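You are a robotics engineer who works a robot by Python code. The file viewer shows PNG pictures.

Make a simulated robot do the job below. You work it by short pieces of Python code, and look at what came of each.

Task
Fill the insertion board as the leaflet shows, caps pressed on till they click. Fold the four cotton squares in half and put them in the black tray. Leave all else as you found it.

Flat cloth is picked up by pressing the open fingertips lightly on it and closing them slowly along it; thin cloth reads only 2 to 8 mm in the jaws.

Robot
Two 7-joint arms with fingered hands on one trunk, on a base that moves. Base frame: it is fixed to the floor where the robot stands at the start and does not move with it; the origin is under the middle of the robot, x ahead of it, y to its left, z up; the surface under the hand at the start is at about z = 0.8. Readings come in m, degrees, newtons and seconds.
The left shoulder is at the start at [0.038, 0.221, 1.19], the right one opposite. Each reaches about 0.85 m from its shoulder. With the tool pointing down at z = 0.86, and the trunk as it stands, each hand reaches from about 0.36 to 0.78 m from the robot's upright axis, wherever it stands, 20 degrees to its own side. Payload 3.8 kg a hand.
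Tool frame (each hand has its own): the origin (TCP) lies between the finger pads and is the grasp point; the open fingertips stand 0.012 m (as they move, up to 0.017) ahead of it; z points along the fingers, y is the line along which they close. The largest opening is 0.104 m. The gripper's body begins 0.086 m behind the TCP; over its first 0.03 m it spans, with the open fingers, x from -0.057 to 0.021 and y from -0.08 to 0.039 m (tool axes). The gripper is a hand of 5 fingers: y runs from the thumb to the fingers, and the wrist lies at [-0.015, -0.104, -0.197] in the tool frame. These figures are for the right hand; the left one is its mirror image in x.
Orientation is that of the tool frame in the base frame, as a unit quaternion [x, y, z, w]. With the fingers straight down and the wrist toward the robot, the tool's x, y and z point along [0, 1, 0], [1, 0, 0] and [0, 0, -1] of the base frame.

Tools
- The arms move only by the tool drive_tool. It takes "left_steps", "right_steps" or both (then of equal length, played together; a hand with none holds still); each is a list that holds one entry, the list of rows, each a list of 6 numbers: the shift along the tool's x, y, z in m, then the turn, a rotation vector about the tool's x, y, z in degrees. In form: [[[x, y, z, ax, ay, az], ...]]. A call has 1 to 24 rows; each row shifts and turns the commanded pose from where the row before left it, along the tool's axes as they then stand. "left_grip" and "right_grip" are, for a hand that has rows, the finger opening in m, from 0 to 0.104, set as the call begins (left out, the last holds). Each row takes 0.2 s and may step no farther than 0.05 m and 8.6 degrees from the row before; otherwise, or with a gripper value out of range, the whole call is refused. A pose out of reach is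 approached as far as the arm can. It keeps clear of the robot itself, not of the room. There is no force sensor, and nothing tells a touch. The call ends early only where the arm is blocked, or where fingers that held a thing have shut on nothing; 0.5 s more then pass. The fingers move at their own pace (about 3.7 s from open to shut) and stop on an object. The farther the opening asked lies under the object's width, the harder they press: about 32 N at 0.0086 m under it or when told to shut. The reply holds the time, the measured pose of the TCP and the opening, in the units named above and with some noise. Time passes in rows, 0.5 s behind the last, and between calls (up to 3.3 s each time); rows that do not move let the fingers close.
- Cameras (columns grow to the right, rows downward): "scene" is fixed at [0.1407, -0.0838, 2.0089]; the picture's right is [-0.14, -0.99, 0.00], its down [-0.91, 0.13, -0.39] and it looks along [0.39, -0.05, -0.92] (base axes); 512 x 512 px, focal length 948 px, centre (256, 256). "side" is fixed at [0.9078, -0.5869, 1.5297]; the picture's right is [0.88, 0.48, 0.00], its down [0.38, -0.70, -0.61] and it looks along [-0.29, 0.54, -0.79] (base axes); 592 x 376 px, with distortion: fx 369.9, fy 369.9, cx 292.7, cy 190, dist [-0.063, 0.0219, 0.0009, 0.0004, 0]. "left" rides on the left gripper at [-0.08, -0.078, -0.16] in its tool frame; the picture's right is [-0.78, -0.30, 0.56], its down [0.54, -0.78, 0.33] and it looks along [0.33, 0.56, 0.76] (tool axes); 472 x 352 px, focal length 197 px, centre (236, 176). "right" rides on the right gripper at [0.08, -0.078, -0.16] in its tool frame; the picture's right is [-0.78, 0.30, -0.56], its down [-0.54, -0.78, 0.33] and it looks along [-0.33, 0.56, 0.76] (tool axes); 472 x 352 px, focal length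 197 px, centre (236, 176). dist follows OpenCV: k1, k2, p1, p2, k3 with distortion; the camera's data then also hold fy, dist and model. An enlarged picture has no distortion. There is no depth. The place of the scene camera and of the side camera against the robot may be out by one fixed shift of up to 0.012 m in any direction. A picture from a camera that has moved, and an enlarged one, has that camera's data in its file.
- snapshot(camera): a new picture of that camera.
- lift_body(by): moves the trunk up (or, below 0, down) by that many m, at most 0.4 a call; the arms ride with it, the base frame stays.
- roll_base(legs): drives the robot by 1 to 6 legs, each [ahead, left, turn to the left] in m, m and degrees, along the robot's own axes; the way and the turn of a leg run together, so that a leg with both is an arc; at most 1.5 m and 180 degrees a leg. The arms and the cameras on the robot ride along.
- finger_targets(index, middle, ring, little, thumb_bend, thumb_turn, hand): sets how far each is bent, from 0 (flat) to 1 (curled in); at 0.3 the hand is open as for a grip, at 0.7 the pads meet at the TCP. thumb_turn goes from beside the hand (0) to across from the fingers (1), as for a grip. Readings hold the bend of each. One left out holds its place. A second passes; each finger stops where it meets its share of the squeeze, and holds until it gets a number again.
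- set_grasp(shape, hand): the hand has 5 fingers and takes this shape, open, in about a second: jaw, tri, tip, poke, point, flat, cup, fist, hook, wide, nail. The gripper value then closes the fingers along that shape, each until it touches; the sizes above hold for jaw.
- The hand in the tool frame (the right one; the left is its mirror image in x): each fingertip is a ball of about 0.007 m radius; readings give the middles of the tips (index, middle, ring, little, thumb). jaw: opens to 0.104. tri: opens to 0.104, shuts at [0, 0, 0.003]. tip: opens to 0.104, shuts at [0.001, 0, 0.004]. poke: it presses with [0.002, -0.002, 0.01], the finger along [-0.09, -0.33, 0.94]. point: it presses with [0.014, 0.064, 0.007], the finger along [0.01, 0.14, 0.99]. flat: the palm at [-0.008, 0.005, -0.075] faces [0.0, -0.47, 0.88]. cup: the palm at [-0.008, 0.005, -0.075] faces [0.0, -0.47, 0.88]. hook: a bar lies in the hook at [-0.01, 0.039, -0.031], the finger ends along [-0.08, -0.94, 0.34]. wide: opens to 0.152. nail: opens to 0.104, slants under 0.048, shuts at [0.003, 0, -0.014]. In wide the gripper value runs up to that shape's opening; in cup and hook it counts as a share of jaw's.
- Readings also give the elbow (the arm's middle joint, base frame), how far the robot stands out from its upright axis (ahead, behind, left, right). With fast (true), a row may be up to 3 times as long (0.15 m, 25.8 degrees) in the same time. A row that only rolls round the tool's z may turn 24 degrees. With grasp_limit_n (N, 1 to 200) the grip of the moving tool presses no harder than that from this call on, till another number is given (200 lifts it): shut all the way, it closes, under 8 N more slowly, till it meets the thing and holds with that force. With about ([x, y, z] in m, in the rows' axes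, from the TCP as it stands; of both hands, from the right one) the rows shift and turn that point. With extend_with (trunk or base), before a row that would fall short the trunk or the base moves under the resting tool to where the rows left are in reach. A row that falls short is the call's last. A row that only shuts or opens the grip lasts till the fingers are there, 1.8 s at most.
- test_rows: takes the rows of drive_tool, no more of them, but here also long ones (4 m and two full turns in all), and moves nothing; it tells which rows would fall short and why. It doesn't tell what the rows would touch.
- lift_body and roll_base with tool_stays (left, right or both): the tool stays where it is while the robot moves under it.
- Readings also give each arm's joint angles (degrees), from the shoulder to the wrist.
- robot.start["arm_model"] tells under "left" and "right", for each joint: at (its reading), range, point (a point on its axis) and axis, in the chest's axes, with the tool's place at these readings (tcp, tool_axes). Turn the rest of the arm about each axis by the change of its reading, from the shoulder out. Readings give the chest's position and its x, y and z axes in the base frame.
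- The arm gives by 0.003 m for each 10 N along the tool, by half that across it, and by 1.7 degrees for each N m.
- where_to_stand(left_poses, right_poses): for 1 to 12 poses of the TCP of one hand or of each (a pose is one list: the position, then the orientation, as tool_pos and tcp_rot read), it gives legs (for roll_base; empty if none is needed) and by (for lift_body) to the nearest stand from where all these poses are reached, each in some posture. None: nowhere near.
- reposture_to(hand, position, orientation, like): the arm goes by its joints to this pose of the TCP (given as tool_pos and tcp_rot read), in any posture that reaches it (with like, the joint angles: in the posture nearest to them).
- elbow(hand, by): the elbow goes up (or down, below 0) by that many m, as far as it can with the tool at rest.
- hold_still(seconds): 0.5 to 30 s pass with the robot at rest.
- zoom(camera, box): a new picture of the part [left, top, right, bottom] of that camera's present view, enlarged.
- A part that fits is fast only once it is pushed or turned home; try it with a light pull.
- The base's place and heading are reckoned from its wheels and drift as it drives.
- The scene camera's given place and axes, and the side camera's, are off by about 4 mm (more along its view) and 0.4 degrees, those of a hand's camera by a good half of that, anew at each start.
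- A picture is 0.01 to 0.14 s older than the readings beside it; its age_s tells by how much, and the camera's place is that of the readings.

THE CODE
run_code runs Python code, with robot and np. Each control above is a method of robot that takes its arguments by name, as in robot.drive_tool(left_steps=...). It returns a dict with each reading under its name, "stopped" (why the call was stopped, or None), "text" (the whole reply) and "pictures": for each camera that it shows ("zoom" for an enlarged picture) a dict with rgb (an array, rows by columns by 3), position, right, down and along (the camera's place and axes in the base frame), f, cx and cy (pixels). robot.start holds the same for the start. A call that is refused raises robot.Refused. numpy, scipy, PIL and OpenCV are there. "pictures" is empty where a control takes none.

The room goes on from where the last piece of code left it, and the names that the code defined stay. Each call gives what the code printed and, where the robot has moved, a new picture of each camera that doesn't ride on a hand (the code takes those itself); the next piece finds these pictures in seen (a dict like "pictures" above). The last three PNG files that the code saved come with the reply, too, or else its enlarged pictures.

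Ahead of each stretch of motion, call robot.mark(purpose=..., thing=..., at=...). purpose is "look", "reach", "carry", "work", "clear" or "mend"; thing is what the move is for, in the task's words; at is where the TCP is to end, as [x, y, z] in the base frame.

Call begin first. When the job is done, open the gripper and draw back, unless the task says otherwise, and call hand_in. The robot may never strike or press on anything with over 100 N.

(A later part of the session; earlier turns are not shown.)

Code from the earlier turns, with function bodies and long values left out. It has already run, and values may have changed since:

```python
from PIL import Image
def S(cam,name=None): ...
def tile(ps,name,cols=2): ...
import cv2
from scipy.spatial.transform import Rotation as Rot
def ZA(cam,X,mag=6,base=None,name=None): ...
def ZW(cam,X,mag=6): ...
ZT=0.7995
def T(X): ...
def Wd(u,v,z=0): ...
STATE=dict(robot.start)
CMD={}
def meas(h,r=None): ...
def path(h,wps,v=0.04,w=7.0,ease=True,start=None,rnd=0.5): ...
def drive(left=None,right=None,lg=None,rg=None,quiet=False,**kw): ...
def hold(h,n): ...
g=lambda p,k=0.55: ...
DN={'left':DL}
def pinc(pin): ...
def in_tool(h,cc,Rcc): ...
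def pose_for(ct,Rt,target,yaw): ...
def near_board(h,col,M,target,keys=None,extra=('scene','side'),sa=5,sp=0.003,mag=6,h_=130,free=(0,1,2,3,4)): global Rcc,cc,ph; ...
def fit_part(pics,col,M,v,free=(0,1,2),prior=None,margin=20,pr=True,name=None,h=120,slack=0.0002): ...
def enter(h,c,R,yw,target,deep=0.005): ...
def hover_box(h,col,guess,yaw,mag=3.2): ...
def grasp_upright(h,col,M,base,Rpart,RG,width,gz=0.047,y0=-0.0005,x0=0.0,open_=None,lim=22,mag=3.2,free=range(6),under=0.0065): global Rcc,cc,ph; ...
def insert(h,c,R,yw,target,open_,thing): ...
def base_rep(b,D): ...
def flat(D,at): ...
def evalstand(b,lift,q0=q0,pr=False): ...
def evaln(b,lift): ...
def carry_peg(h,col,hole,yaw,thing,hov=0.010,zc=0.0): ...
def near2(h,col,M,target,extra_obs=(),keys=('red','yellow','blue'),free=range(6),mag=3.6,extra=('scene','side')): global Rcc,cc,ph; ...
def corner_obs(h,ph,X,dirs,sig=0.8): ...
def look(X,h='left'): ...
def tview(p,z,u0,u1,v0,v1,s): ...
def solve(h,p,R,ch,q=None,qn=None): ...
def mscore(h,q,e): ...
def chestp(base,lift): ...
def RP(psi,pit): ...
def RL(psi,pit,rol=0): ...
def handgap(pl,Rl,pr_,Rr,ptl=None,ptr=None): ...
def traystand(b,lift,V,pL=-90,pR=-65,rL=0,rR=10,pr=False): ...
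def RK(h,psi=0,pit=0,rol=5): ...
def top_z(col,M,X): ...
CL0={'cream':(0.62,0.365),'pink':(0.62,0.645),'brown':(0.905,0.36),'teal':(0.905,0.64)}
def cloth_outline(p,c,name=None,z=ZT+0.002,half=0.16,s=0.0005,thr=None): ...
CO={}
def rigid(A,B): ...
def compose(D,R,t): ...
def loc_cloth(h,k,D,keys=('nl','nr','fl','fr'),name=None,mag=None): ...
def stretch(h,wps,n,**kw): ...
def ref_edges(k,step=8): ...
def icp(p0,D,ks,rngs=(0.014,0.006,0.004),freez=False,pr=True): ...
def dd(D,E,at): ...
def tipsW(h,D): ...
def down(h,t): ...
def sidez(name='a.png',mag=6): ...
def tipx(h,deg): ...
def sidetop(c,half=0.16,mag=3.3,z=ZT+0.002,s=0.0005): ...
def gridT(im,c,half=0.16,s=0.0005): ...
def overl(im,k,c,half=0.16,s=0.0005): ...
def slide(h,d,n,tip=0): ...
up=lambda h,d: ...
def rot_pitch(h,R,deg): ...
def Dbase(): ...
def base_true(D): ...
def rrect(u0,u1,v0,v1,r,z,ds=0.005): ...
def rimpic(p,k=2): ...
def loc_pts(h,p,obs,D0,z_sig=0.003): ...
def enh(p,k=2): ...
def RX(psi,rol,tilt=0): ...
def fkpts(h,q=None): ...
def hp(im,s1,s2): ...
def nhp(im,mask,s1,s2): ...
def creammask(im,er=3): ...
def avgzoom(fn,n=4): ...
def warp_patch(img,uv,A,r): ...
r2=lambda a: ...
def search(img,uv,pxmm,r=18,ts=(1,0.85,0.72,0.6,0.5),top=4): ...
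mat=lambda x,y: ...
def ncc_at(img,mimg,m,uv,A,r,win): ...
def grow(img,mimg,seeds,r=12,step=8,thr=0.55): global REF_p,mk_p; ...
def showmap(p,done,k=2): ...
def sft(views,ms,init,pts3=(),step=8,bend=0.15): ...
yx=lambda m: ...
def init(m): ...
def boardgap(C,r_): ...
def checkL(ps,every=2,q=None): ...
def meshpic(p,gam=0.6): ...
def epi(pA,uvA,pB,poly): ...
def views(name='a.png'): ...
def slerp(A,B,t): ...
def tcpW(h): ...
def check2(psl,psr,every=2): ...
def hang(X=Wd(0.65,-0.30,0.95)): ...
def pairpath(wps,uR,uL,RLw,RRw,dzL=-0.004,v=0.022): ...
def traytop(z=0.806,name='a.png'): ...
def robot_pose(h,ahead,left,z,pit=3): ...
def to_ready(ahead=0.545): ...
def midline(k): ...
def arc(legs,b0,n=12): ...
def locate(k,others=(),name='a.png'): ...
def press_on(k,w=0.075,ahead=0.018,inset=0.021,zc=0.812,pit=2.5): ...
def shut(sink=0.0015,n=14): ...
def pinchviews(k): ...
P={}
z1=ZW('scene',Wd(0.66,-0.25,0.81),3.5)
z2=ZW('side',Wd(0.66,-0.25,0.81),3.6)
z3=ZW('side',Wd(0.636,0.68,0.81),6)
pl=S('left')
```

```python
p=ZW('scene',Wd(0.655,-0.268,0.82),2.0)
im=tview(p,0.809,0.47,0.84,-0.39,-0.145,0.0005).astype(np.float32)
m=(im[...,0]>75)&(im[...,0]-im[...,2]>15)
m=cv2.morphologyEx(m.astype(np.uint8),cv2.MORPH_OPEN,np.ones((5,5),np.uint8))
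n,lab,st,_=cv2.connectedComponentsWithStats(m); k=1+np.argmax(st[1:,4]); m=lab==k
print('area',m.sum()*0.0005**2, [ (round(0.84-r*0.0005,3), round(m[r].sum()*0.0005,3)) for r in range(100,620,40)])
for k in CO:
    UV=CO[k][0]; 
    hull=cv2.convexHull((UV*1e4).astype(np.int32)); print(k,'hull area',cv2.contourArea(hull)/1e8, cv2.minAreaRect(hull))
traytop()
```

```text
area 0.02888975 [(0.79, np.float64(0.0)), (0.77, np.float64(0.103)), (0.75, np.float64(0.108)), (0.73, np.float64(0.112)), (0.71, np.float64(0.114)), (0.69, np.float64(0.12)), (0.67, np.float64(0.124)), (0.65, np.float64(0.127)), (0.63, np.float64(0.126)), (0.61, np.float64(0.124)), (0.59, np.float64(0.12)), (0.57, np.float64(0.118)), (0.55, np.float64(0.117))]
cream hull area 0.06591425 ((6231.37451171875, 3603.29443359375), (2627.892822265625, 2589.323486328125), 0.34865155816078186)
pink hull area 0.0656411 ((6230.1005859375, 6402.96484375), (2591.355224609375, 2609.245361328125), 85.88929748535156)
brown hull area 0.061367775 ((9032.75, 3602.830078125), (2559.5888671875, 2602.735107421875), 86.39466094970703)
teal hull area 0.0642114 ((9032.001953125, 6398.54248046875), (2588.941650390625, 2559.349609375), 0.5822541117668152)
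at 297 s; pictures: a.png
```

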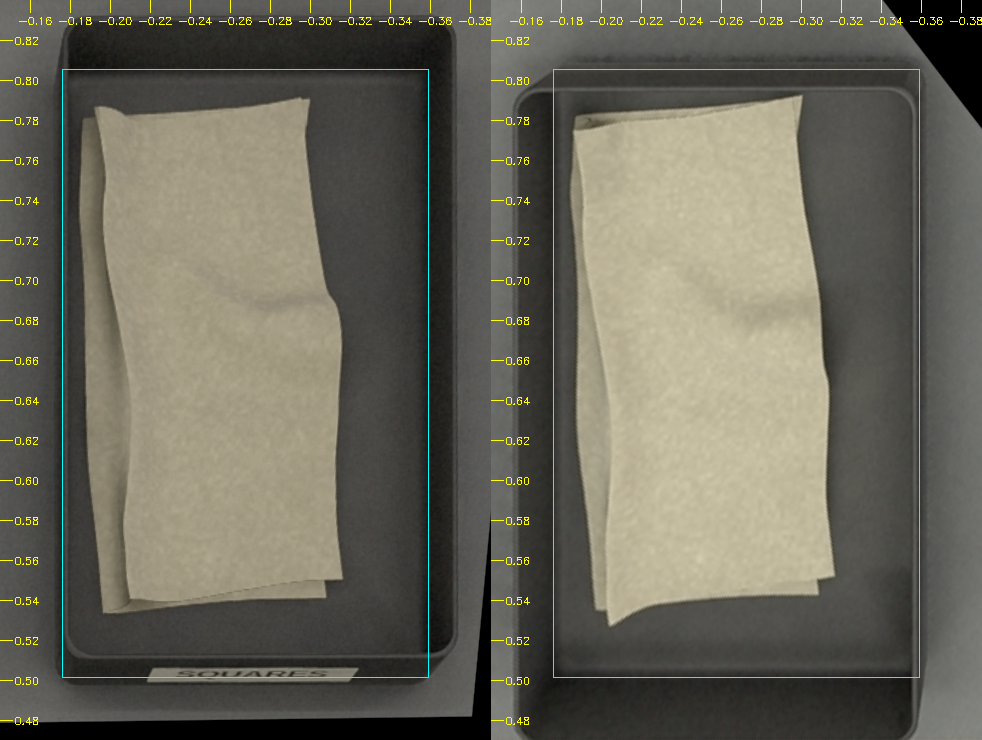

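```python
robot.mark(purpose='mend',thing='pink cotton square',at=meas('left')[0].round(3).tolist())
h='left'; p,R=CMD[h]; p2,R2=tipx(h,-2.7)
P=[(p+[0,0,-0.0005*min(1,(k+1)/4)],slerp(R,R2,min(1,(k+1)/5))) for k in range(13)]
drive(left=P,lg=0.102)
print(STATE['left_fingertips'],STATE['right_fingertips'])
pinchviews('pink')
pl=S('left'); Image.fromarray(cv2.resize(g(ZA('left',DN['left'].rep(Wd(0.636,0.68,0.81)),2,pl),0.6),None,fx=2,fy=2)).save('c.png')
```

```text
left pos [0.7466 0.6393 0.8116] T [0.6372 0.7484 0.8116] yaw -12.7 z [ 0.004 -0.066 -0.998] cmd-meas mm [-2.   1.4 -3.4] deg [ 0.3  0.7 -0.1] open 0.0972 q [52.8, 40.0, -68.2, 101.3, 25.3, -66.2, 65.2]
t 299.7 base [0.1999, 0.6652, -13.7] chest [0.1978, 0.6651, 1.1912] [0.0961, -0.0235, 0.9951] [-0.263, 0.193]
[[-0.0079, 0.0569, 0.004], [0.0082, 0.0574, 0.004], [0.025, -0.0072, -0.0558], [0.0355, -0.0077, -0.0612], [-0.0006, -0.0578, 0.0017]] [[0.009, 0.0093, 0.0042], [-0.0088, 0.0074, 0.0032], [-0.0249, -0.0054, -0.0648], [-0.0368, -0.0061, -0.0702], [0.0006, -0.0047, 0.0011]]
at 300 s; pictures: scene, side, b.png, a.png, c.png
```

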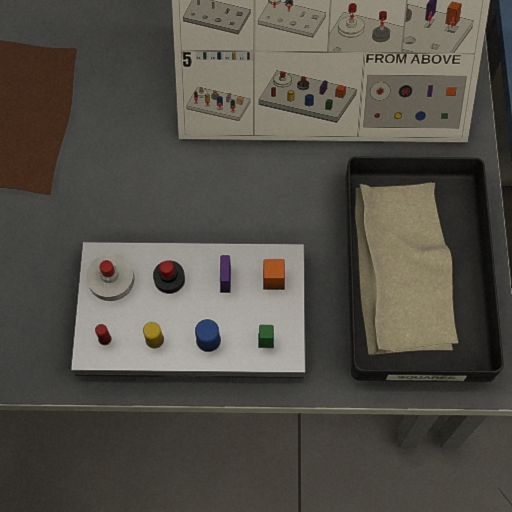

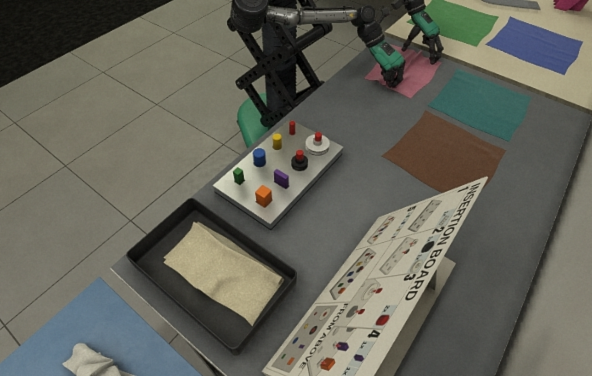

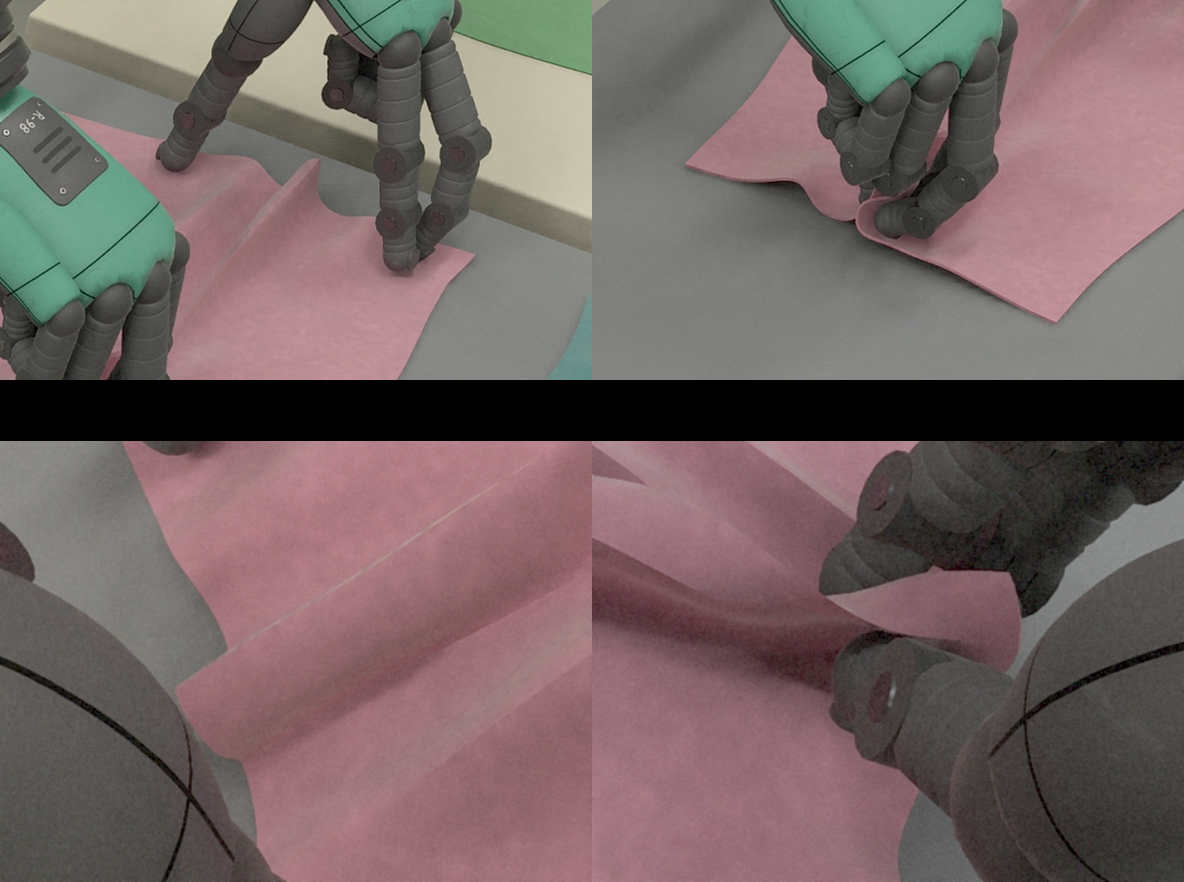

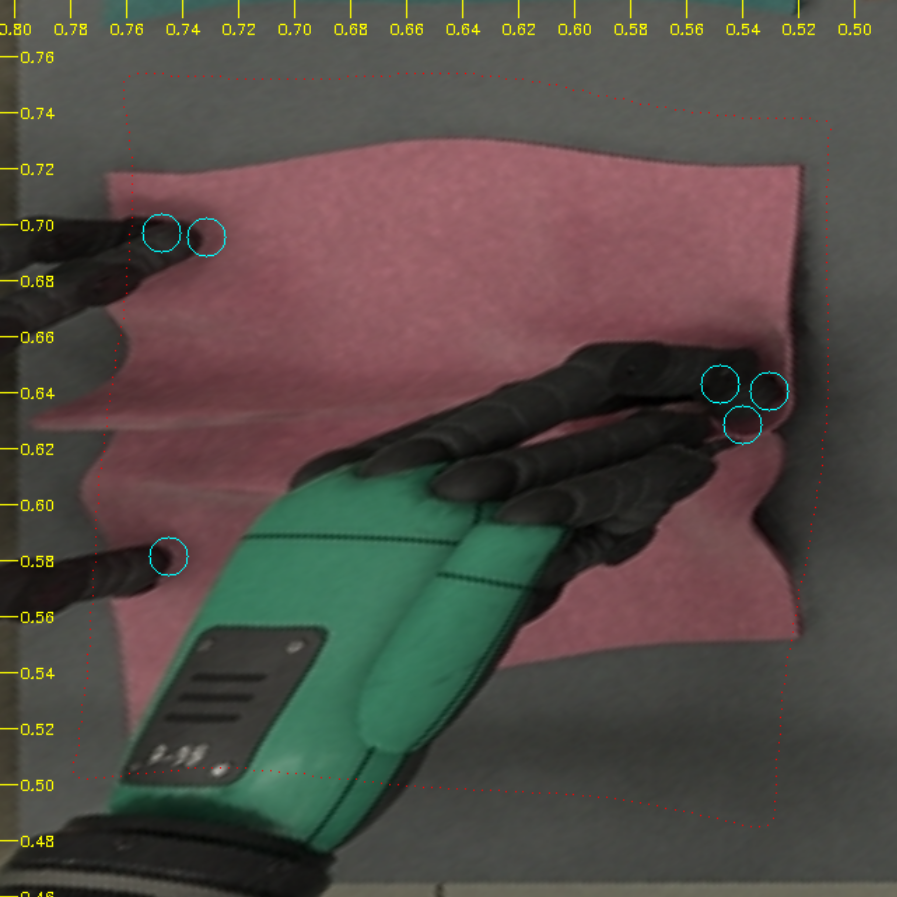

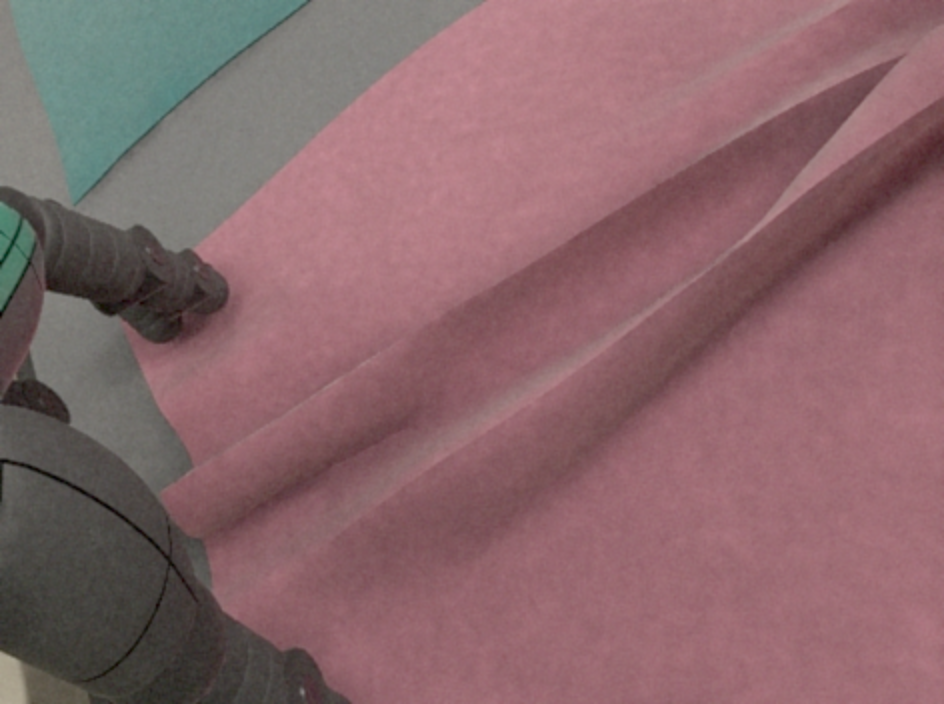

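```python
def vplane(pic,v,u0,u1,z0,z1,res=0.0002):
    us=np.arange(u0,u1,res); zs=np.arange(z1,z0,-res)
    U,Z_=np.meshgrid(us,zs); X=np.array([Wd(1,0,0)-Wd(0,0,0)]).T[...,None]*U+(Wd(0,v,0)[:,None,None]); X[2]=Z_
    d=X-np.array(pic['position'])[:,None,None]
    a=np.tensordot(np.array(pic['along']),d,1); x=np.tensordot(np.array(pic['right']),d,1)/a*pic['f']+pic['cx']; y=np.tensordot(np.array(pic['down']),d,1)/a*pic['f']+pic['cy']
    im=cv2.remap(pic['rgb'].astype(np.uint8),x.astype(np.float32),y.astype(np.float32),cv2.INTER_CUBIC)
    im=g(dict(rgb=im),0.6).copy()
    for u in np.arange(np.ceil(u0*100)/100,u1,0.01):
        c=int((u-u0)/res); cv2.line(im,(c,0),(c,10),(255,255,0),1); cv2.putText(im,'%.2f'%u,(c-16,24),0,0.4,(255,255,0),1)
    for z in np.arange(0.80,z1,0.01):
        r=int((z1-z)/res); cv2.line(im,(0,r),(im.shape[1],r),(0,255,255),1)
    return im
print(Wd(0,0,0),Wd(1,0,0))
z=avgzoom(lambda:ZW('side',Wd(0.62,0.765,0.81),6),3)
a=vplane(z,0.765,0.49,0.75,0.785,0.845)
z2=avgzoom(lambda:ZW('side',Wd(0.62,0.522,0.81),5),3)
b=vplane(z2,0.522,0.49,0.75,0.785,0.845)
Image.fromarray(np.vstack([a,b])).save('a.png')
Image.fromarray(cv2.resize(g(z,0.6),None,fx=2,fy=2)).save('b.png')
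```

```text
[0. 0. 0.] [ 0.9876 -0.1567  0.    ]
at 300 s; pictures: a.png, b.png
```

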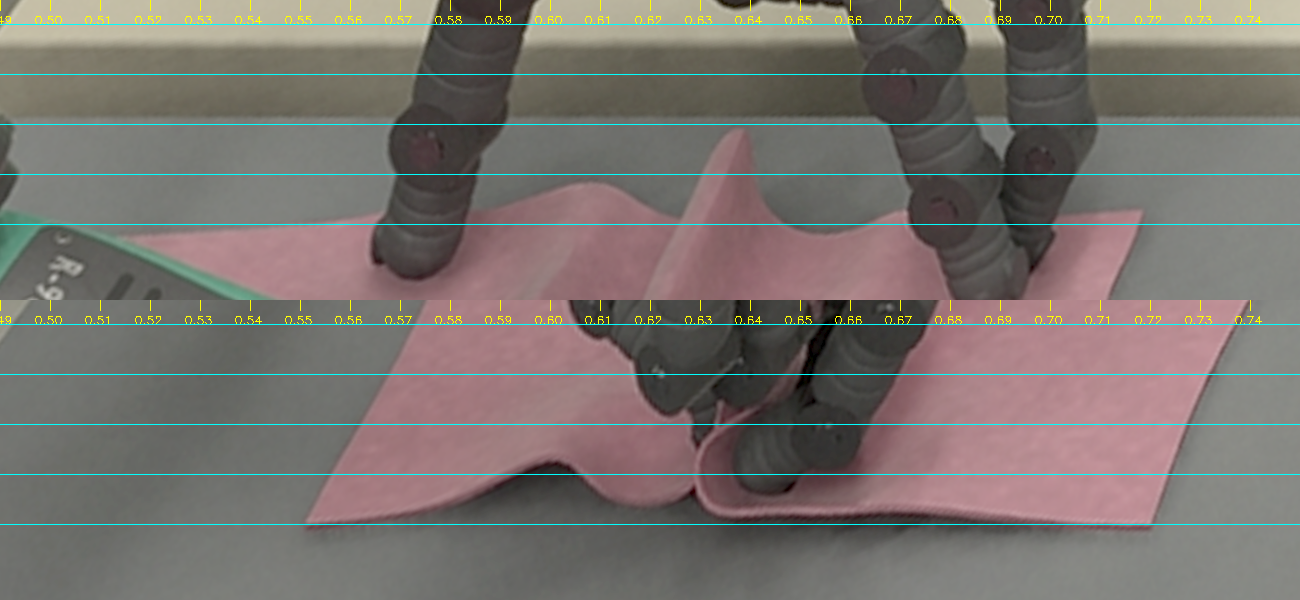

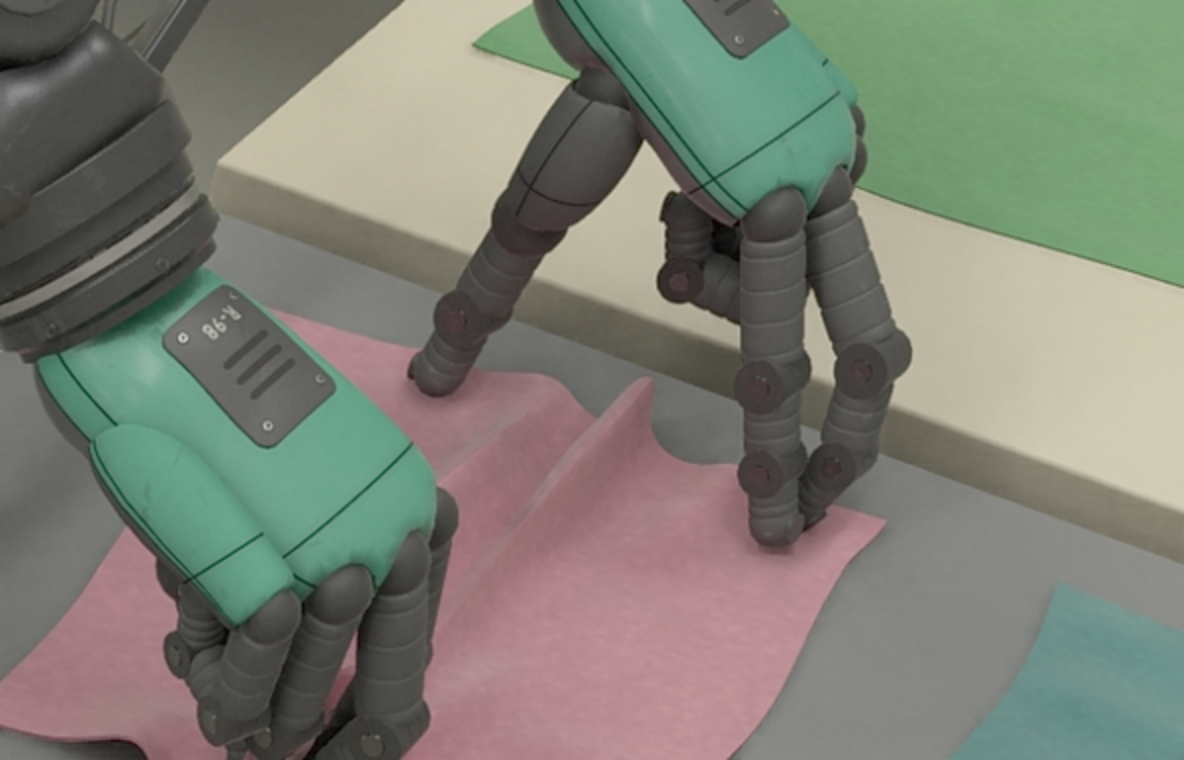

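```python
h='left'; p,R=CMD[h]; D=DN[h]
c=T(D.W(meas(h)[0])); print(c, [T(x).round(4) for x in tipsW(h,D)])
du=lambda d:D.rep(Wd(c[0]+d,c[1],c[2]))-D.rep(Wd(*c))
e=du(0.01)/0.01; e[2]=0
cc=(T(tipsW(h,D)[0])[0]/2+T(tipsW(h,D)[1])[0]/2+T(tipsW(h,D)[4])[0])/2
pm=meas(h)[0].copy(); pm[2]=p[2]
tg=lambda u,dz:pm+e*(u-cc)+[0,0,dz]
R2=tipx(h,0.5)[1]
robot.mark(purpose='mend',thing='pink cotton square',at=tg(0.615,0.004).round(3).tolist())
P=[(tg(cc,0.012),R),(tg(cc-0.004,0.022),R),(tg(cc-0.014,0.028),R2),(tg(0.612,0.03),R2),(tg(0.603,0.03),R2),(tg(0.600,0.028),R2),(tg(0.601,0.024),R2),(tg(0.604,0.018),R2),(tg(0.609,0.012),R2),(tg(0.613,0.007),R2),(tg(0.615,0.003),R2),(tg(0.615,-0.0005),R2)]
drive(left=P,lg=0.058)
print([T(x).round(4) for x in tipsW(h,D)])
pinchviews('pink')
def prof(vs=(0.765,0.522),u=0.62):
    ims=[]
    for v in vs:
        z=avgzoom(lambda:ZW('side',Wd(u,v,0.81),5.5),2); ims.append(vplane(z,v,u-0.14,u+0.14,0.785,0.85))
    Image.fromarray(np.vstack(ims)).save('c.png')
prof()
```

```text
[0.6389 0.7423 0.8143] [array([0.6953, 0.7314, 0.8118]), array([0.6967, 0.7474, 0.8108]), array([0.6321, 0.7712, 0.8682]), array([0.632 , 0.782 , 0.8729]), array([0.5811, 0.7445, 0.8115])]
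left pos [0.7243 0.642  0.8122] T [0.6147 0.7476 0.8122] yaw -12.7 z [ 0.004 -0.066 -0.998] cmd-meas mm [-0.9  1.3 -4.5] deg [ 0.2  0.2 -0.1] open 0.0573 q [51.2, 41.8, -68.7, 106.0, 23.6, -67.9, 67.7]
t 302.6 base [0.1999, 0.6652, -13.7] chest [0.1971, 0.665, 1.1924] [0.0948, -0.0232, 0.9952] [-0.263, 0.193]
[array([0.6515, 0.7299, 0.812 ]), array([0.6532, 0.7475, 0.8112]), array([0.6101, 0.7697, 0.8682]), array([0.6096, 0.7809, 0.8735]), array([0.5791, 0.7431, 0.8116])]
at 303 s; pictures: scene, side, b.png, a.png, c.png
```

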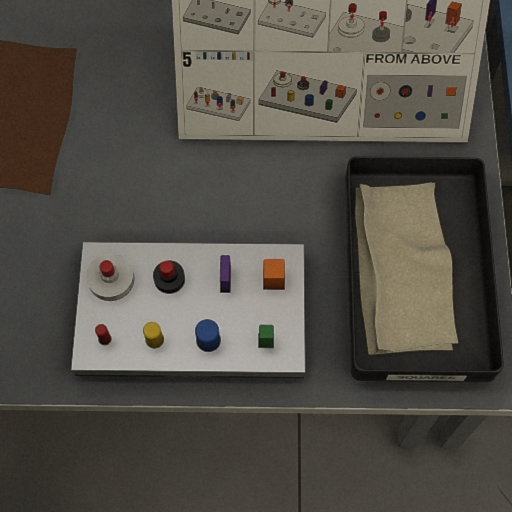

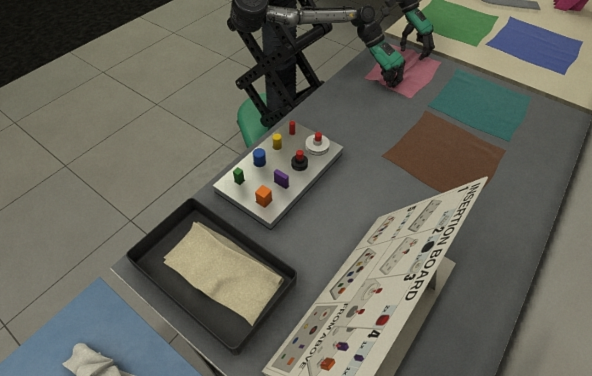

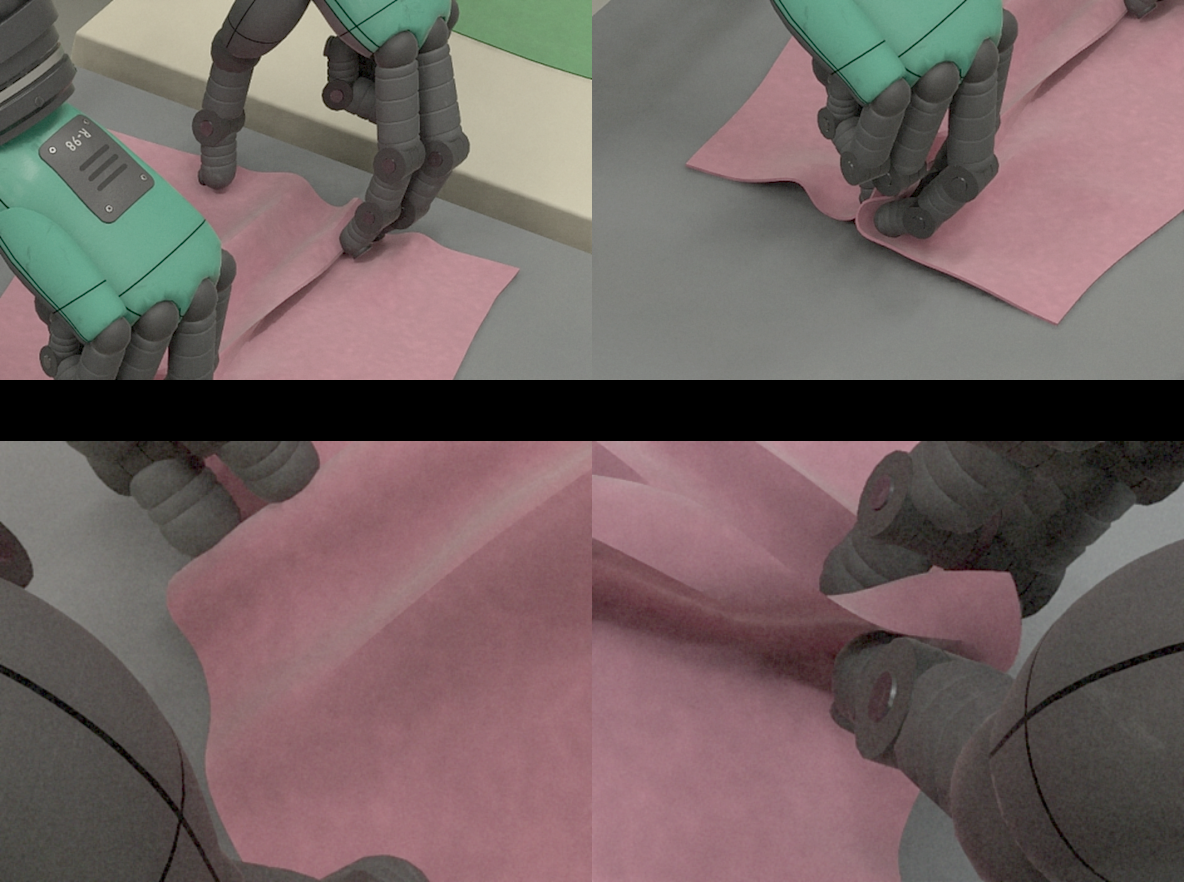

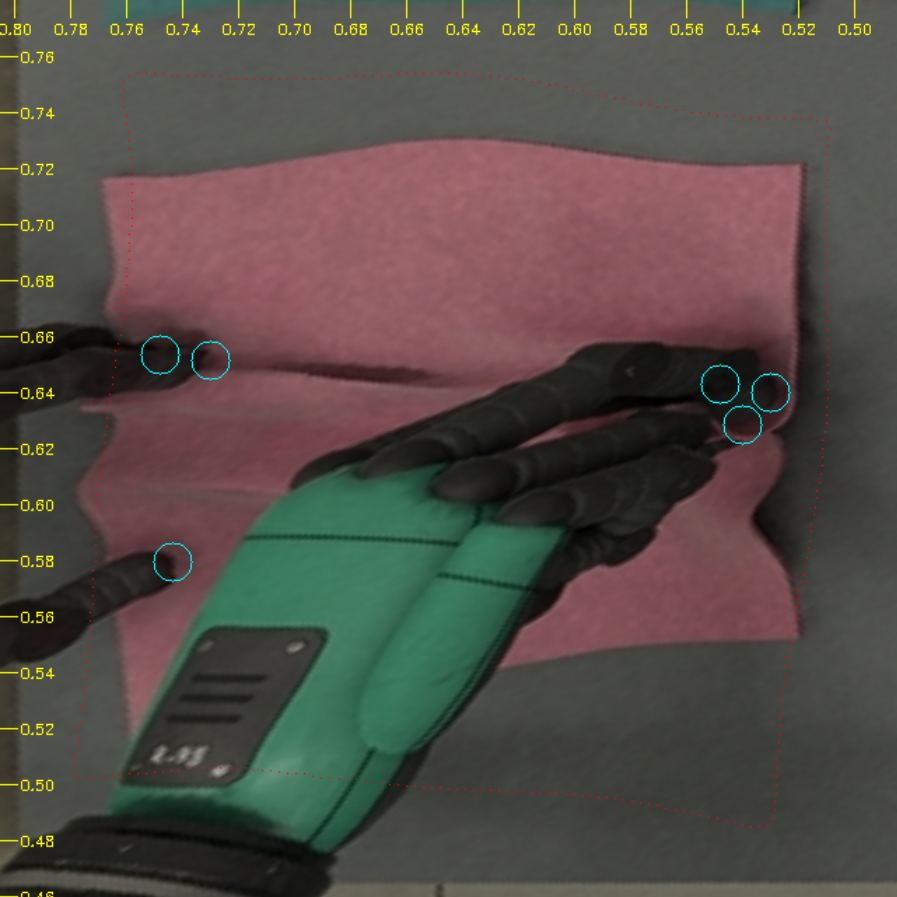

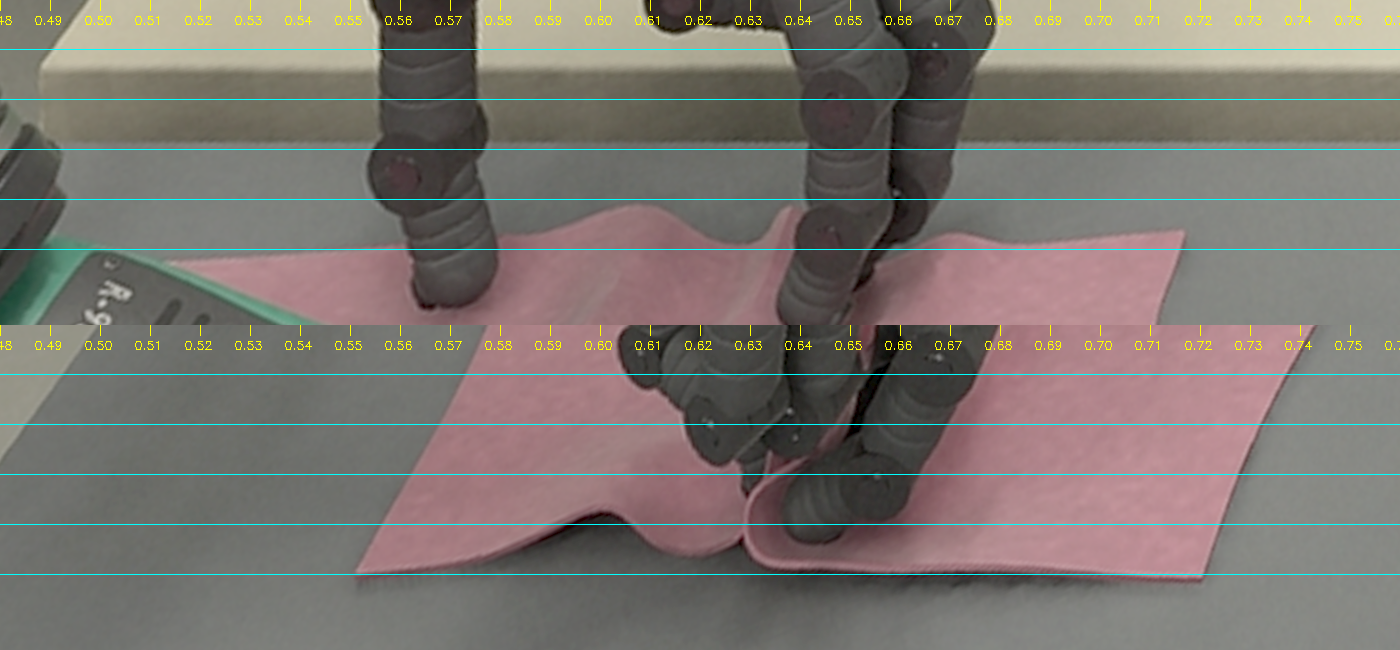

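```python
pl,pr_=avgzoom(lambda:S('left'),2),avgzoom(lambda:S('right'),2)
c=CL0['pink']; ims=[]
for h,p in(('left',pl),('right',pr_)):
    im=tview(dict(DN[h].pic(p),rgb=p['rgb'].astype(np.uint8)),ZT+0.002,c[0]-.16,c[0]+.16,c[1]-.16,c[1]+.16,0.0005)
    ims.append(gridT(overl(im,'pink',c),c))
tile(ims,'a.png',2)
z=avgzoom(lambda:ZW('side',Wd(0.64,0.73,0.81),6),4); H,W_=z['rgb'].shape[:2]
Image.fromarray(cv2.resize(g(z,0.6)[H//4:3*H//4,W_//4:3*W_//4],None,fx=4,fy=4,interpolation=cv2.INTER_CUBIC)).save('b.png')
Image.fromarray(cv2.resize(g(ZA('left',DN['left'].rep(Wd(0.636,0.71,0.805)),2.5,pl),0.6),None,fx=2,fy=2)).save('c.png')
print(STATE['left_fingertips'])
```

```text
[[-0.0093, 0.0355, 0.0041], [0.0084, 0.0363, 0.0038], [0.0247, -0.0067, -0.0551], [0.0355, -0.0077, -0.0612], [0.0002, -0.0374, 0.0026]]
at 303 s; pictures: a.png, b.png, c.png
```

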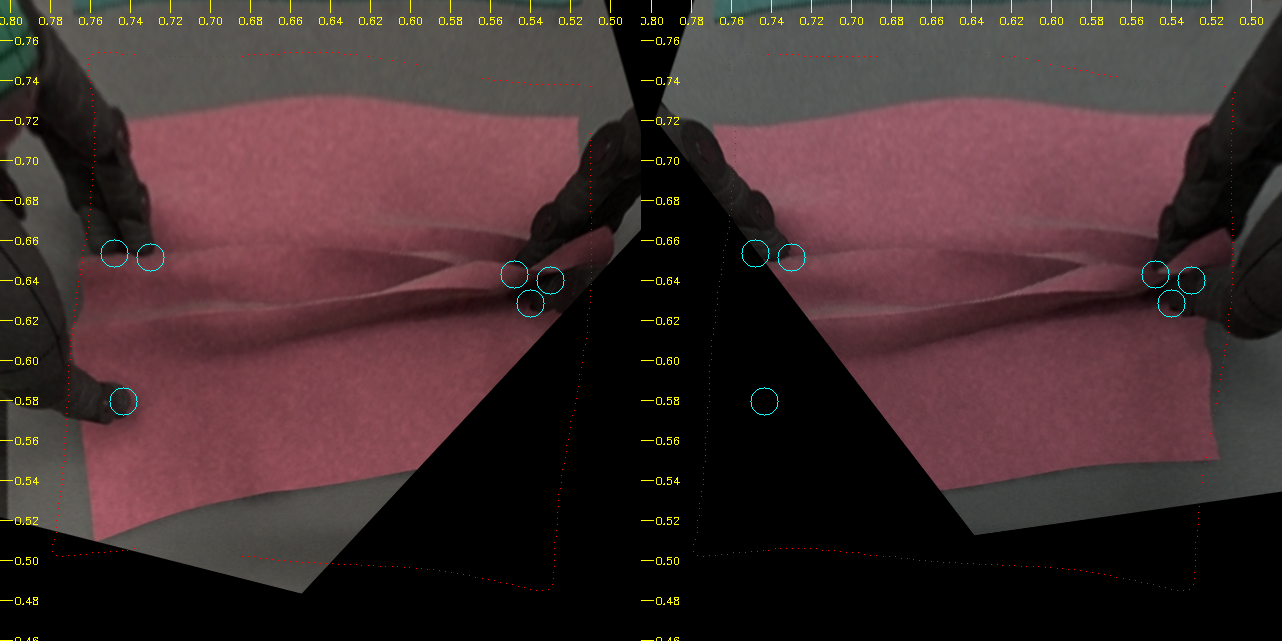

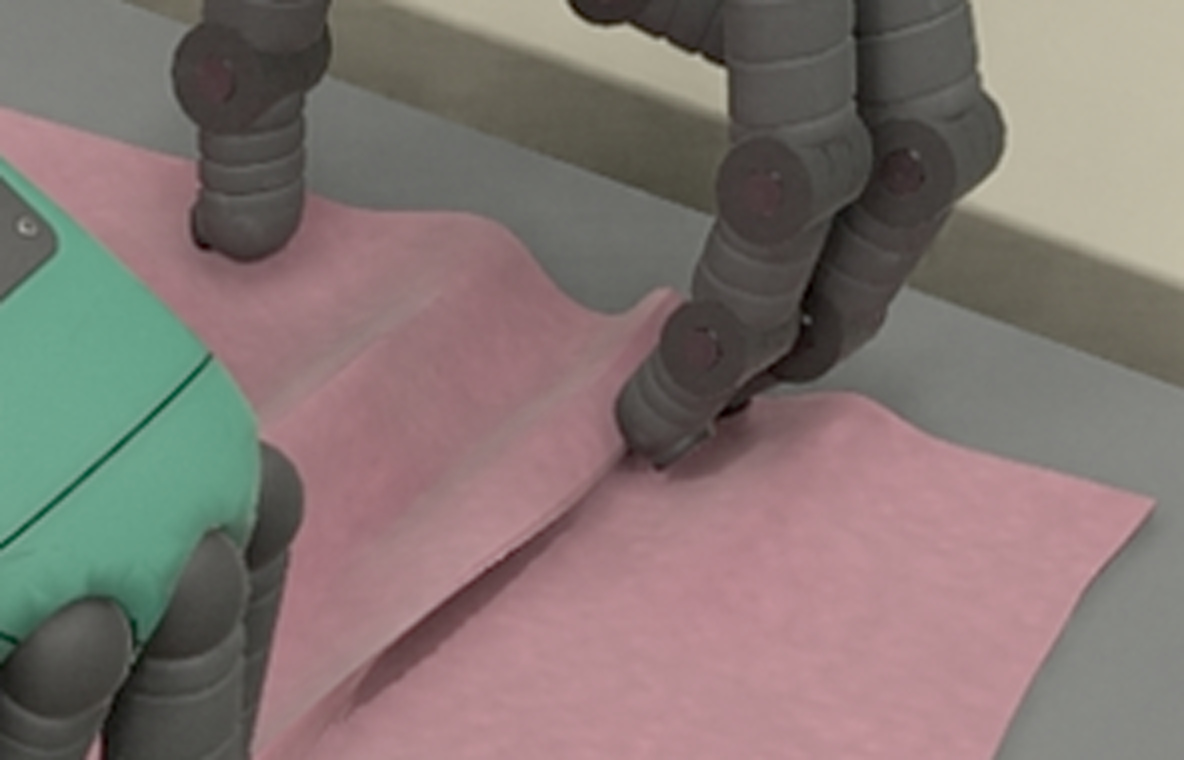

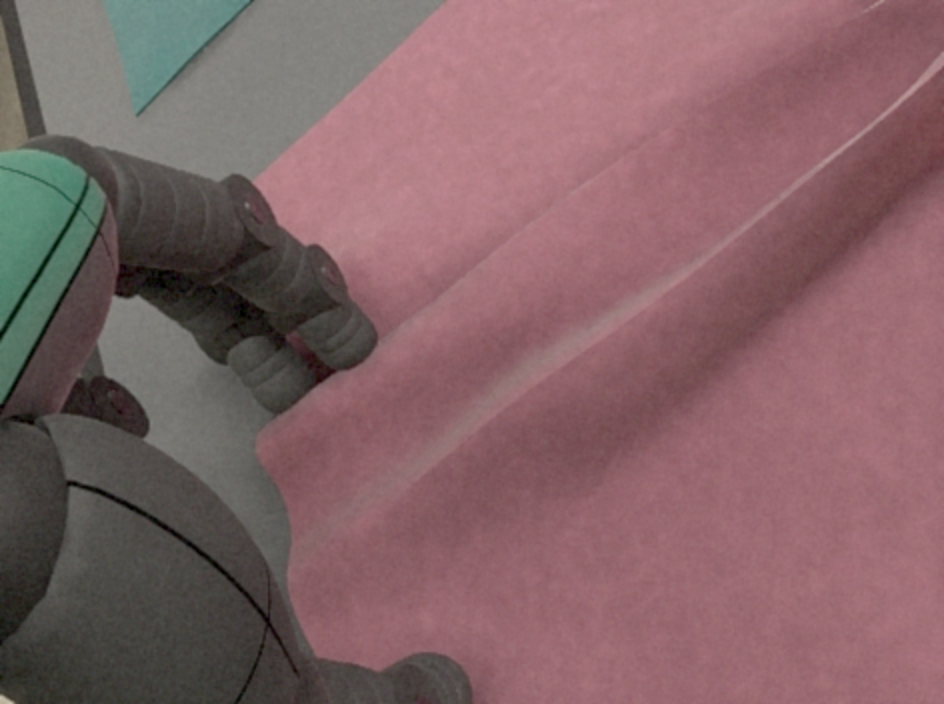

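```python
h='left'; D=DN[h]; pm,Rm=meas(h); tip=np.array(STATE['left_fingertips'][4]); th=pm+Rm@tip; zc=th[2]; print(th,T(D.W(th)))
R0=CMD[h][1]; Rp=tipx(h,10)[1]
def thp(u,v,dz,R):
    X=D.rep(Wd(u,v,0.8116)); X[2]=zc+dz; return (X-R@tip,R)
p=CMD[h][0]
W=[(p+[0,0,0.03],R0),thp(0.688,0.742,0.03,Rp),thp(0.688,0.742,0.006,Rp)]
P=path(h,W,v=0.03)+[thp(0.688,0.742,-0.002,Rp),thp(0.688,0.742,-0.0028,Rp)]
P+=[thp(0.688+0.036*k,0.742-0.010*k,-0.0028,Rp) for k in(0.12,0.32,0.55,0.78,0.93,1.0)]
robot.mark(purpose='mend',thing='pink cotton square',at=P[-1][0].round(3).tolist())
print(len(P)); drive(left=P)
def hv(k):
    c=CL0[k]; ims=[]
    for h in('left','right'):
        p=avgzoom(lambda:S(h),2)
        ims.append(gridT(overl(tview(dict(DN[h].pic(p),rgb=p['rgb'].astype(np.uint8)),ZT+0.002,c[0]-.16,c[0]+.16,c[1]-.16,c[1]+.16,0.0005),k,c),c))
    ims.append(gridT(overl(sidetop(c),k,c),c)); tile(ims,'a.png',3)
hv('pink'); prof()
```

```text
[0.6879 0.6503 0.8089] [0.5791 0.7431 0.8116]
15
left pos [0.8626 0.6057 0.8197] T [0.757  0.7334 0.8197] yaw -12.2 z [ 0.159 -0.1   -0.982] cmd-meas mm [ 1.5  1.1 -4. ] deg [-0.  -0.6  0. ] open 0.0579 q [59.7, 27.0, -68.2, 74.8, 21.3, -52.2, 60.2]
t 306.0 base [0.1999, 0.6652, -13.7] chest [0.1964, 0.6652, 1.1917] [0.0945, -0.0231, 0.9953] [-0.263, 0.193]
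at 306 s; pictures: scene, side, a.png, c.png
```

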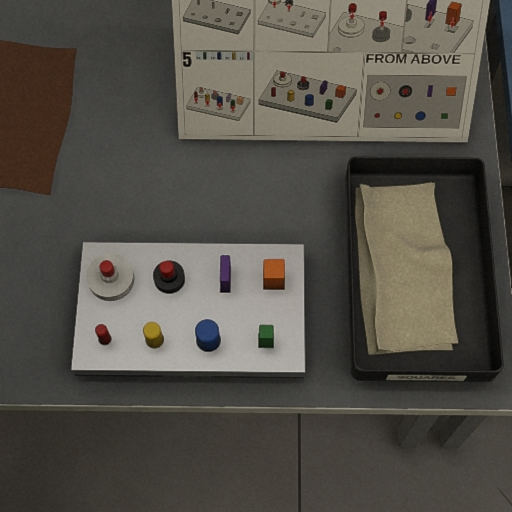

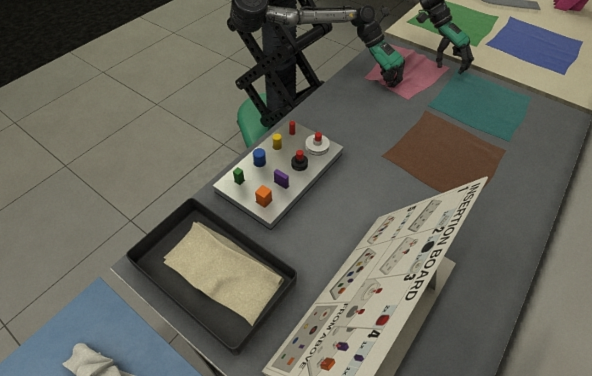

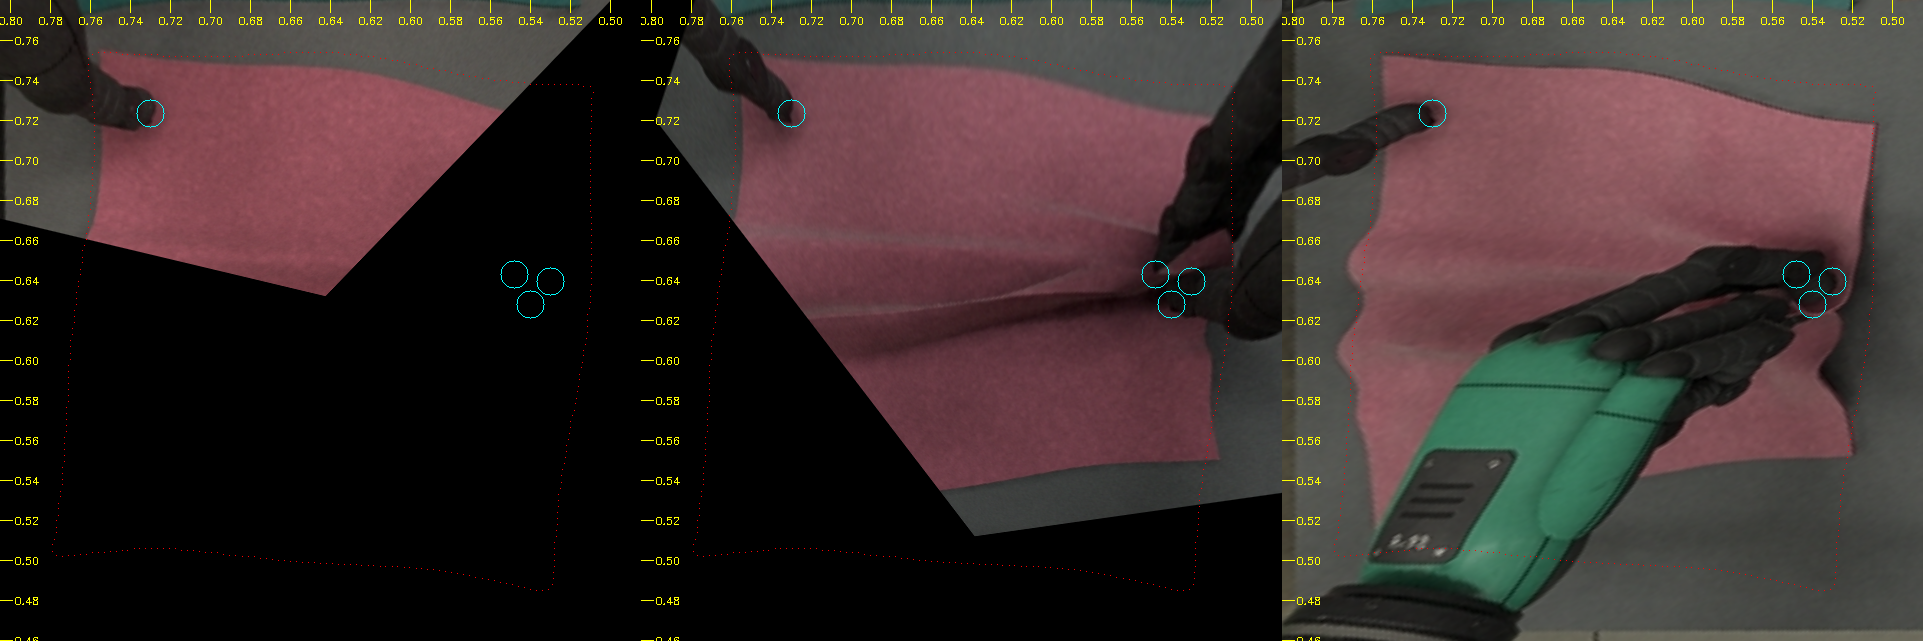

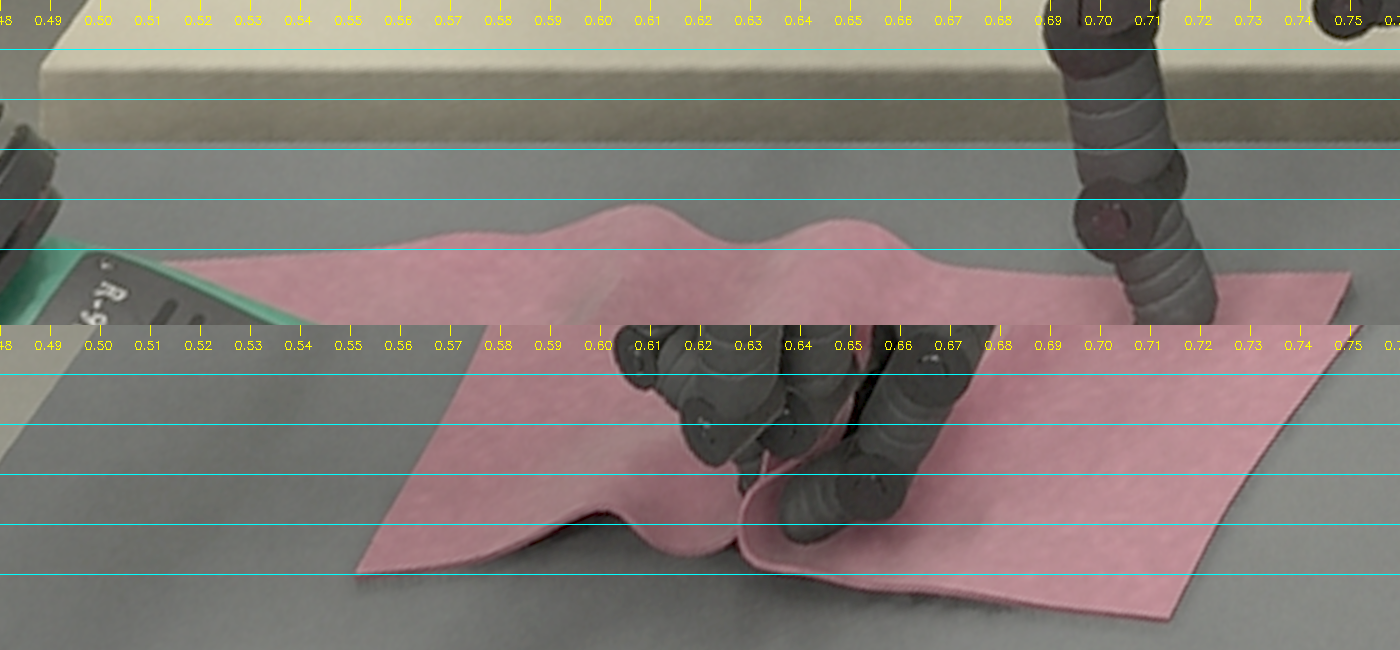

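```python
h='left'; Rn=R0@Rot.from_euler('x',-2,degrees=True).as_matrix()
def tcp(u,v,z,R):
    X=D.rep(Wd(u,v,0.814)); X[2]=z; return (X,R)
p,Rc=CMD[h]
W=[(p+[0,0,0.028],Rc),tcp(0.630,0.7425,0.838,Rn),tcp(0.630,0.7425,0.820,Rn)]
P=path(h,W,v=0.03)+[tcp(0.630,0.7425,0.812,Rn),tcp(0.630,0.7425,0.8077,Rn)]
robot.mark(purpose='reach',thing='pink cotton square',at=P[-1][0].round(3).tolist())
drive(left=P[:1]+P[1:],lg=0.034)
print([T(x).round(4) for x in tipsW(h,D)],STATE['left_fingertips'])
pinchviews('pink'); prof()
```

```text
left pos [0.7382 0.6388 0.8136] T [0.629  0.7466 0.8136] yaw -12.9 z [ 0.032 -0.069 -0.997] cmd-meas mm [-0.3  2.2 -5.9] deg [-0.1 -0.1  0.2] open 0.0342 q [52.6, 41.1, -69.6, 103.8, 22.8, -66.1, 67.7]
t 308.3 base [0.1999, 0.6653, -13.7] chest [0.1968, 0.6651, 1.1915] [0.095, -0.0232, 0.9952] [-0.263, 0.193]
[array([0.6538, 0.7291, 0.814 ]), array([0.6557, 0.7471, 0.8125]), array([0.623 , 0.7688, 0.8694]), array([0.6223, 0.78  , 0.8748]), array([0.6054, 0.7429, 0.8119])] [[-0.0098, 0.0236, 0.004], [0.0083, 0.0244, 0.0044], [0.0247, -0.0067, -0.0551], [0.0355, -0.0077, -0.0612], [0.0013, -0.0255, 0.0031]]
Traceback (most recent call last):
  File "code202", line 9, in pinchviews
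    for h in('left','right'): ims.append(g(ZW('side',DN[h].W(meas(h)[0]),8),0.6))
                                           ~~^^^^^^^^^^^^^^^^^^^^^^^^^^^^^^
  File "code12", line 5, in ZW
    def ZW(cam,X,mag=6): return FX(ZA(cam,np.array(X,float),mag,PW[cam]))
                                   ~~^^^^^^^^^^^^^^^^^^^^^^^^^^^^^^^^^^^
  File "code8", line 18, in ZA
    u,v=proj(b,X)[0]; W,H=SZ[cam]; w=W/mag/2; h=H/mag/2
        ~~~~^^^^^
  File "code4", line 8, in proj
    X=np.atleast_2d(np.array(X,float)); c=(X-p['position'])@Rc(p).T
                                                            ~~^^^
TypeError: 'numpy.ndarray' object is not callable
at 308 s; pictures: scene, side
```

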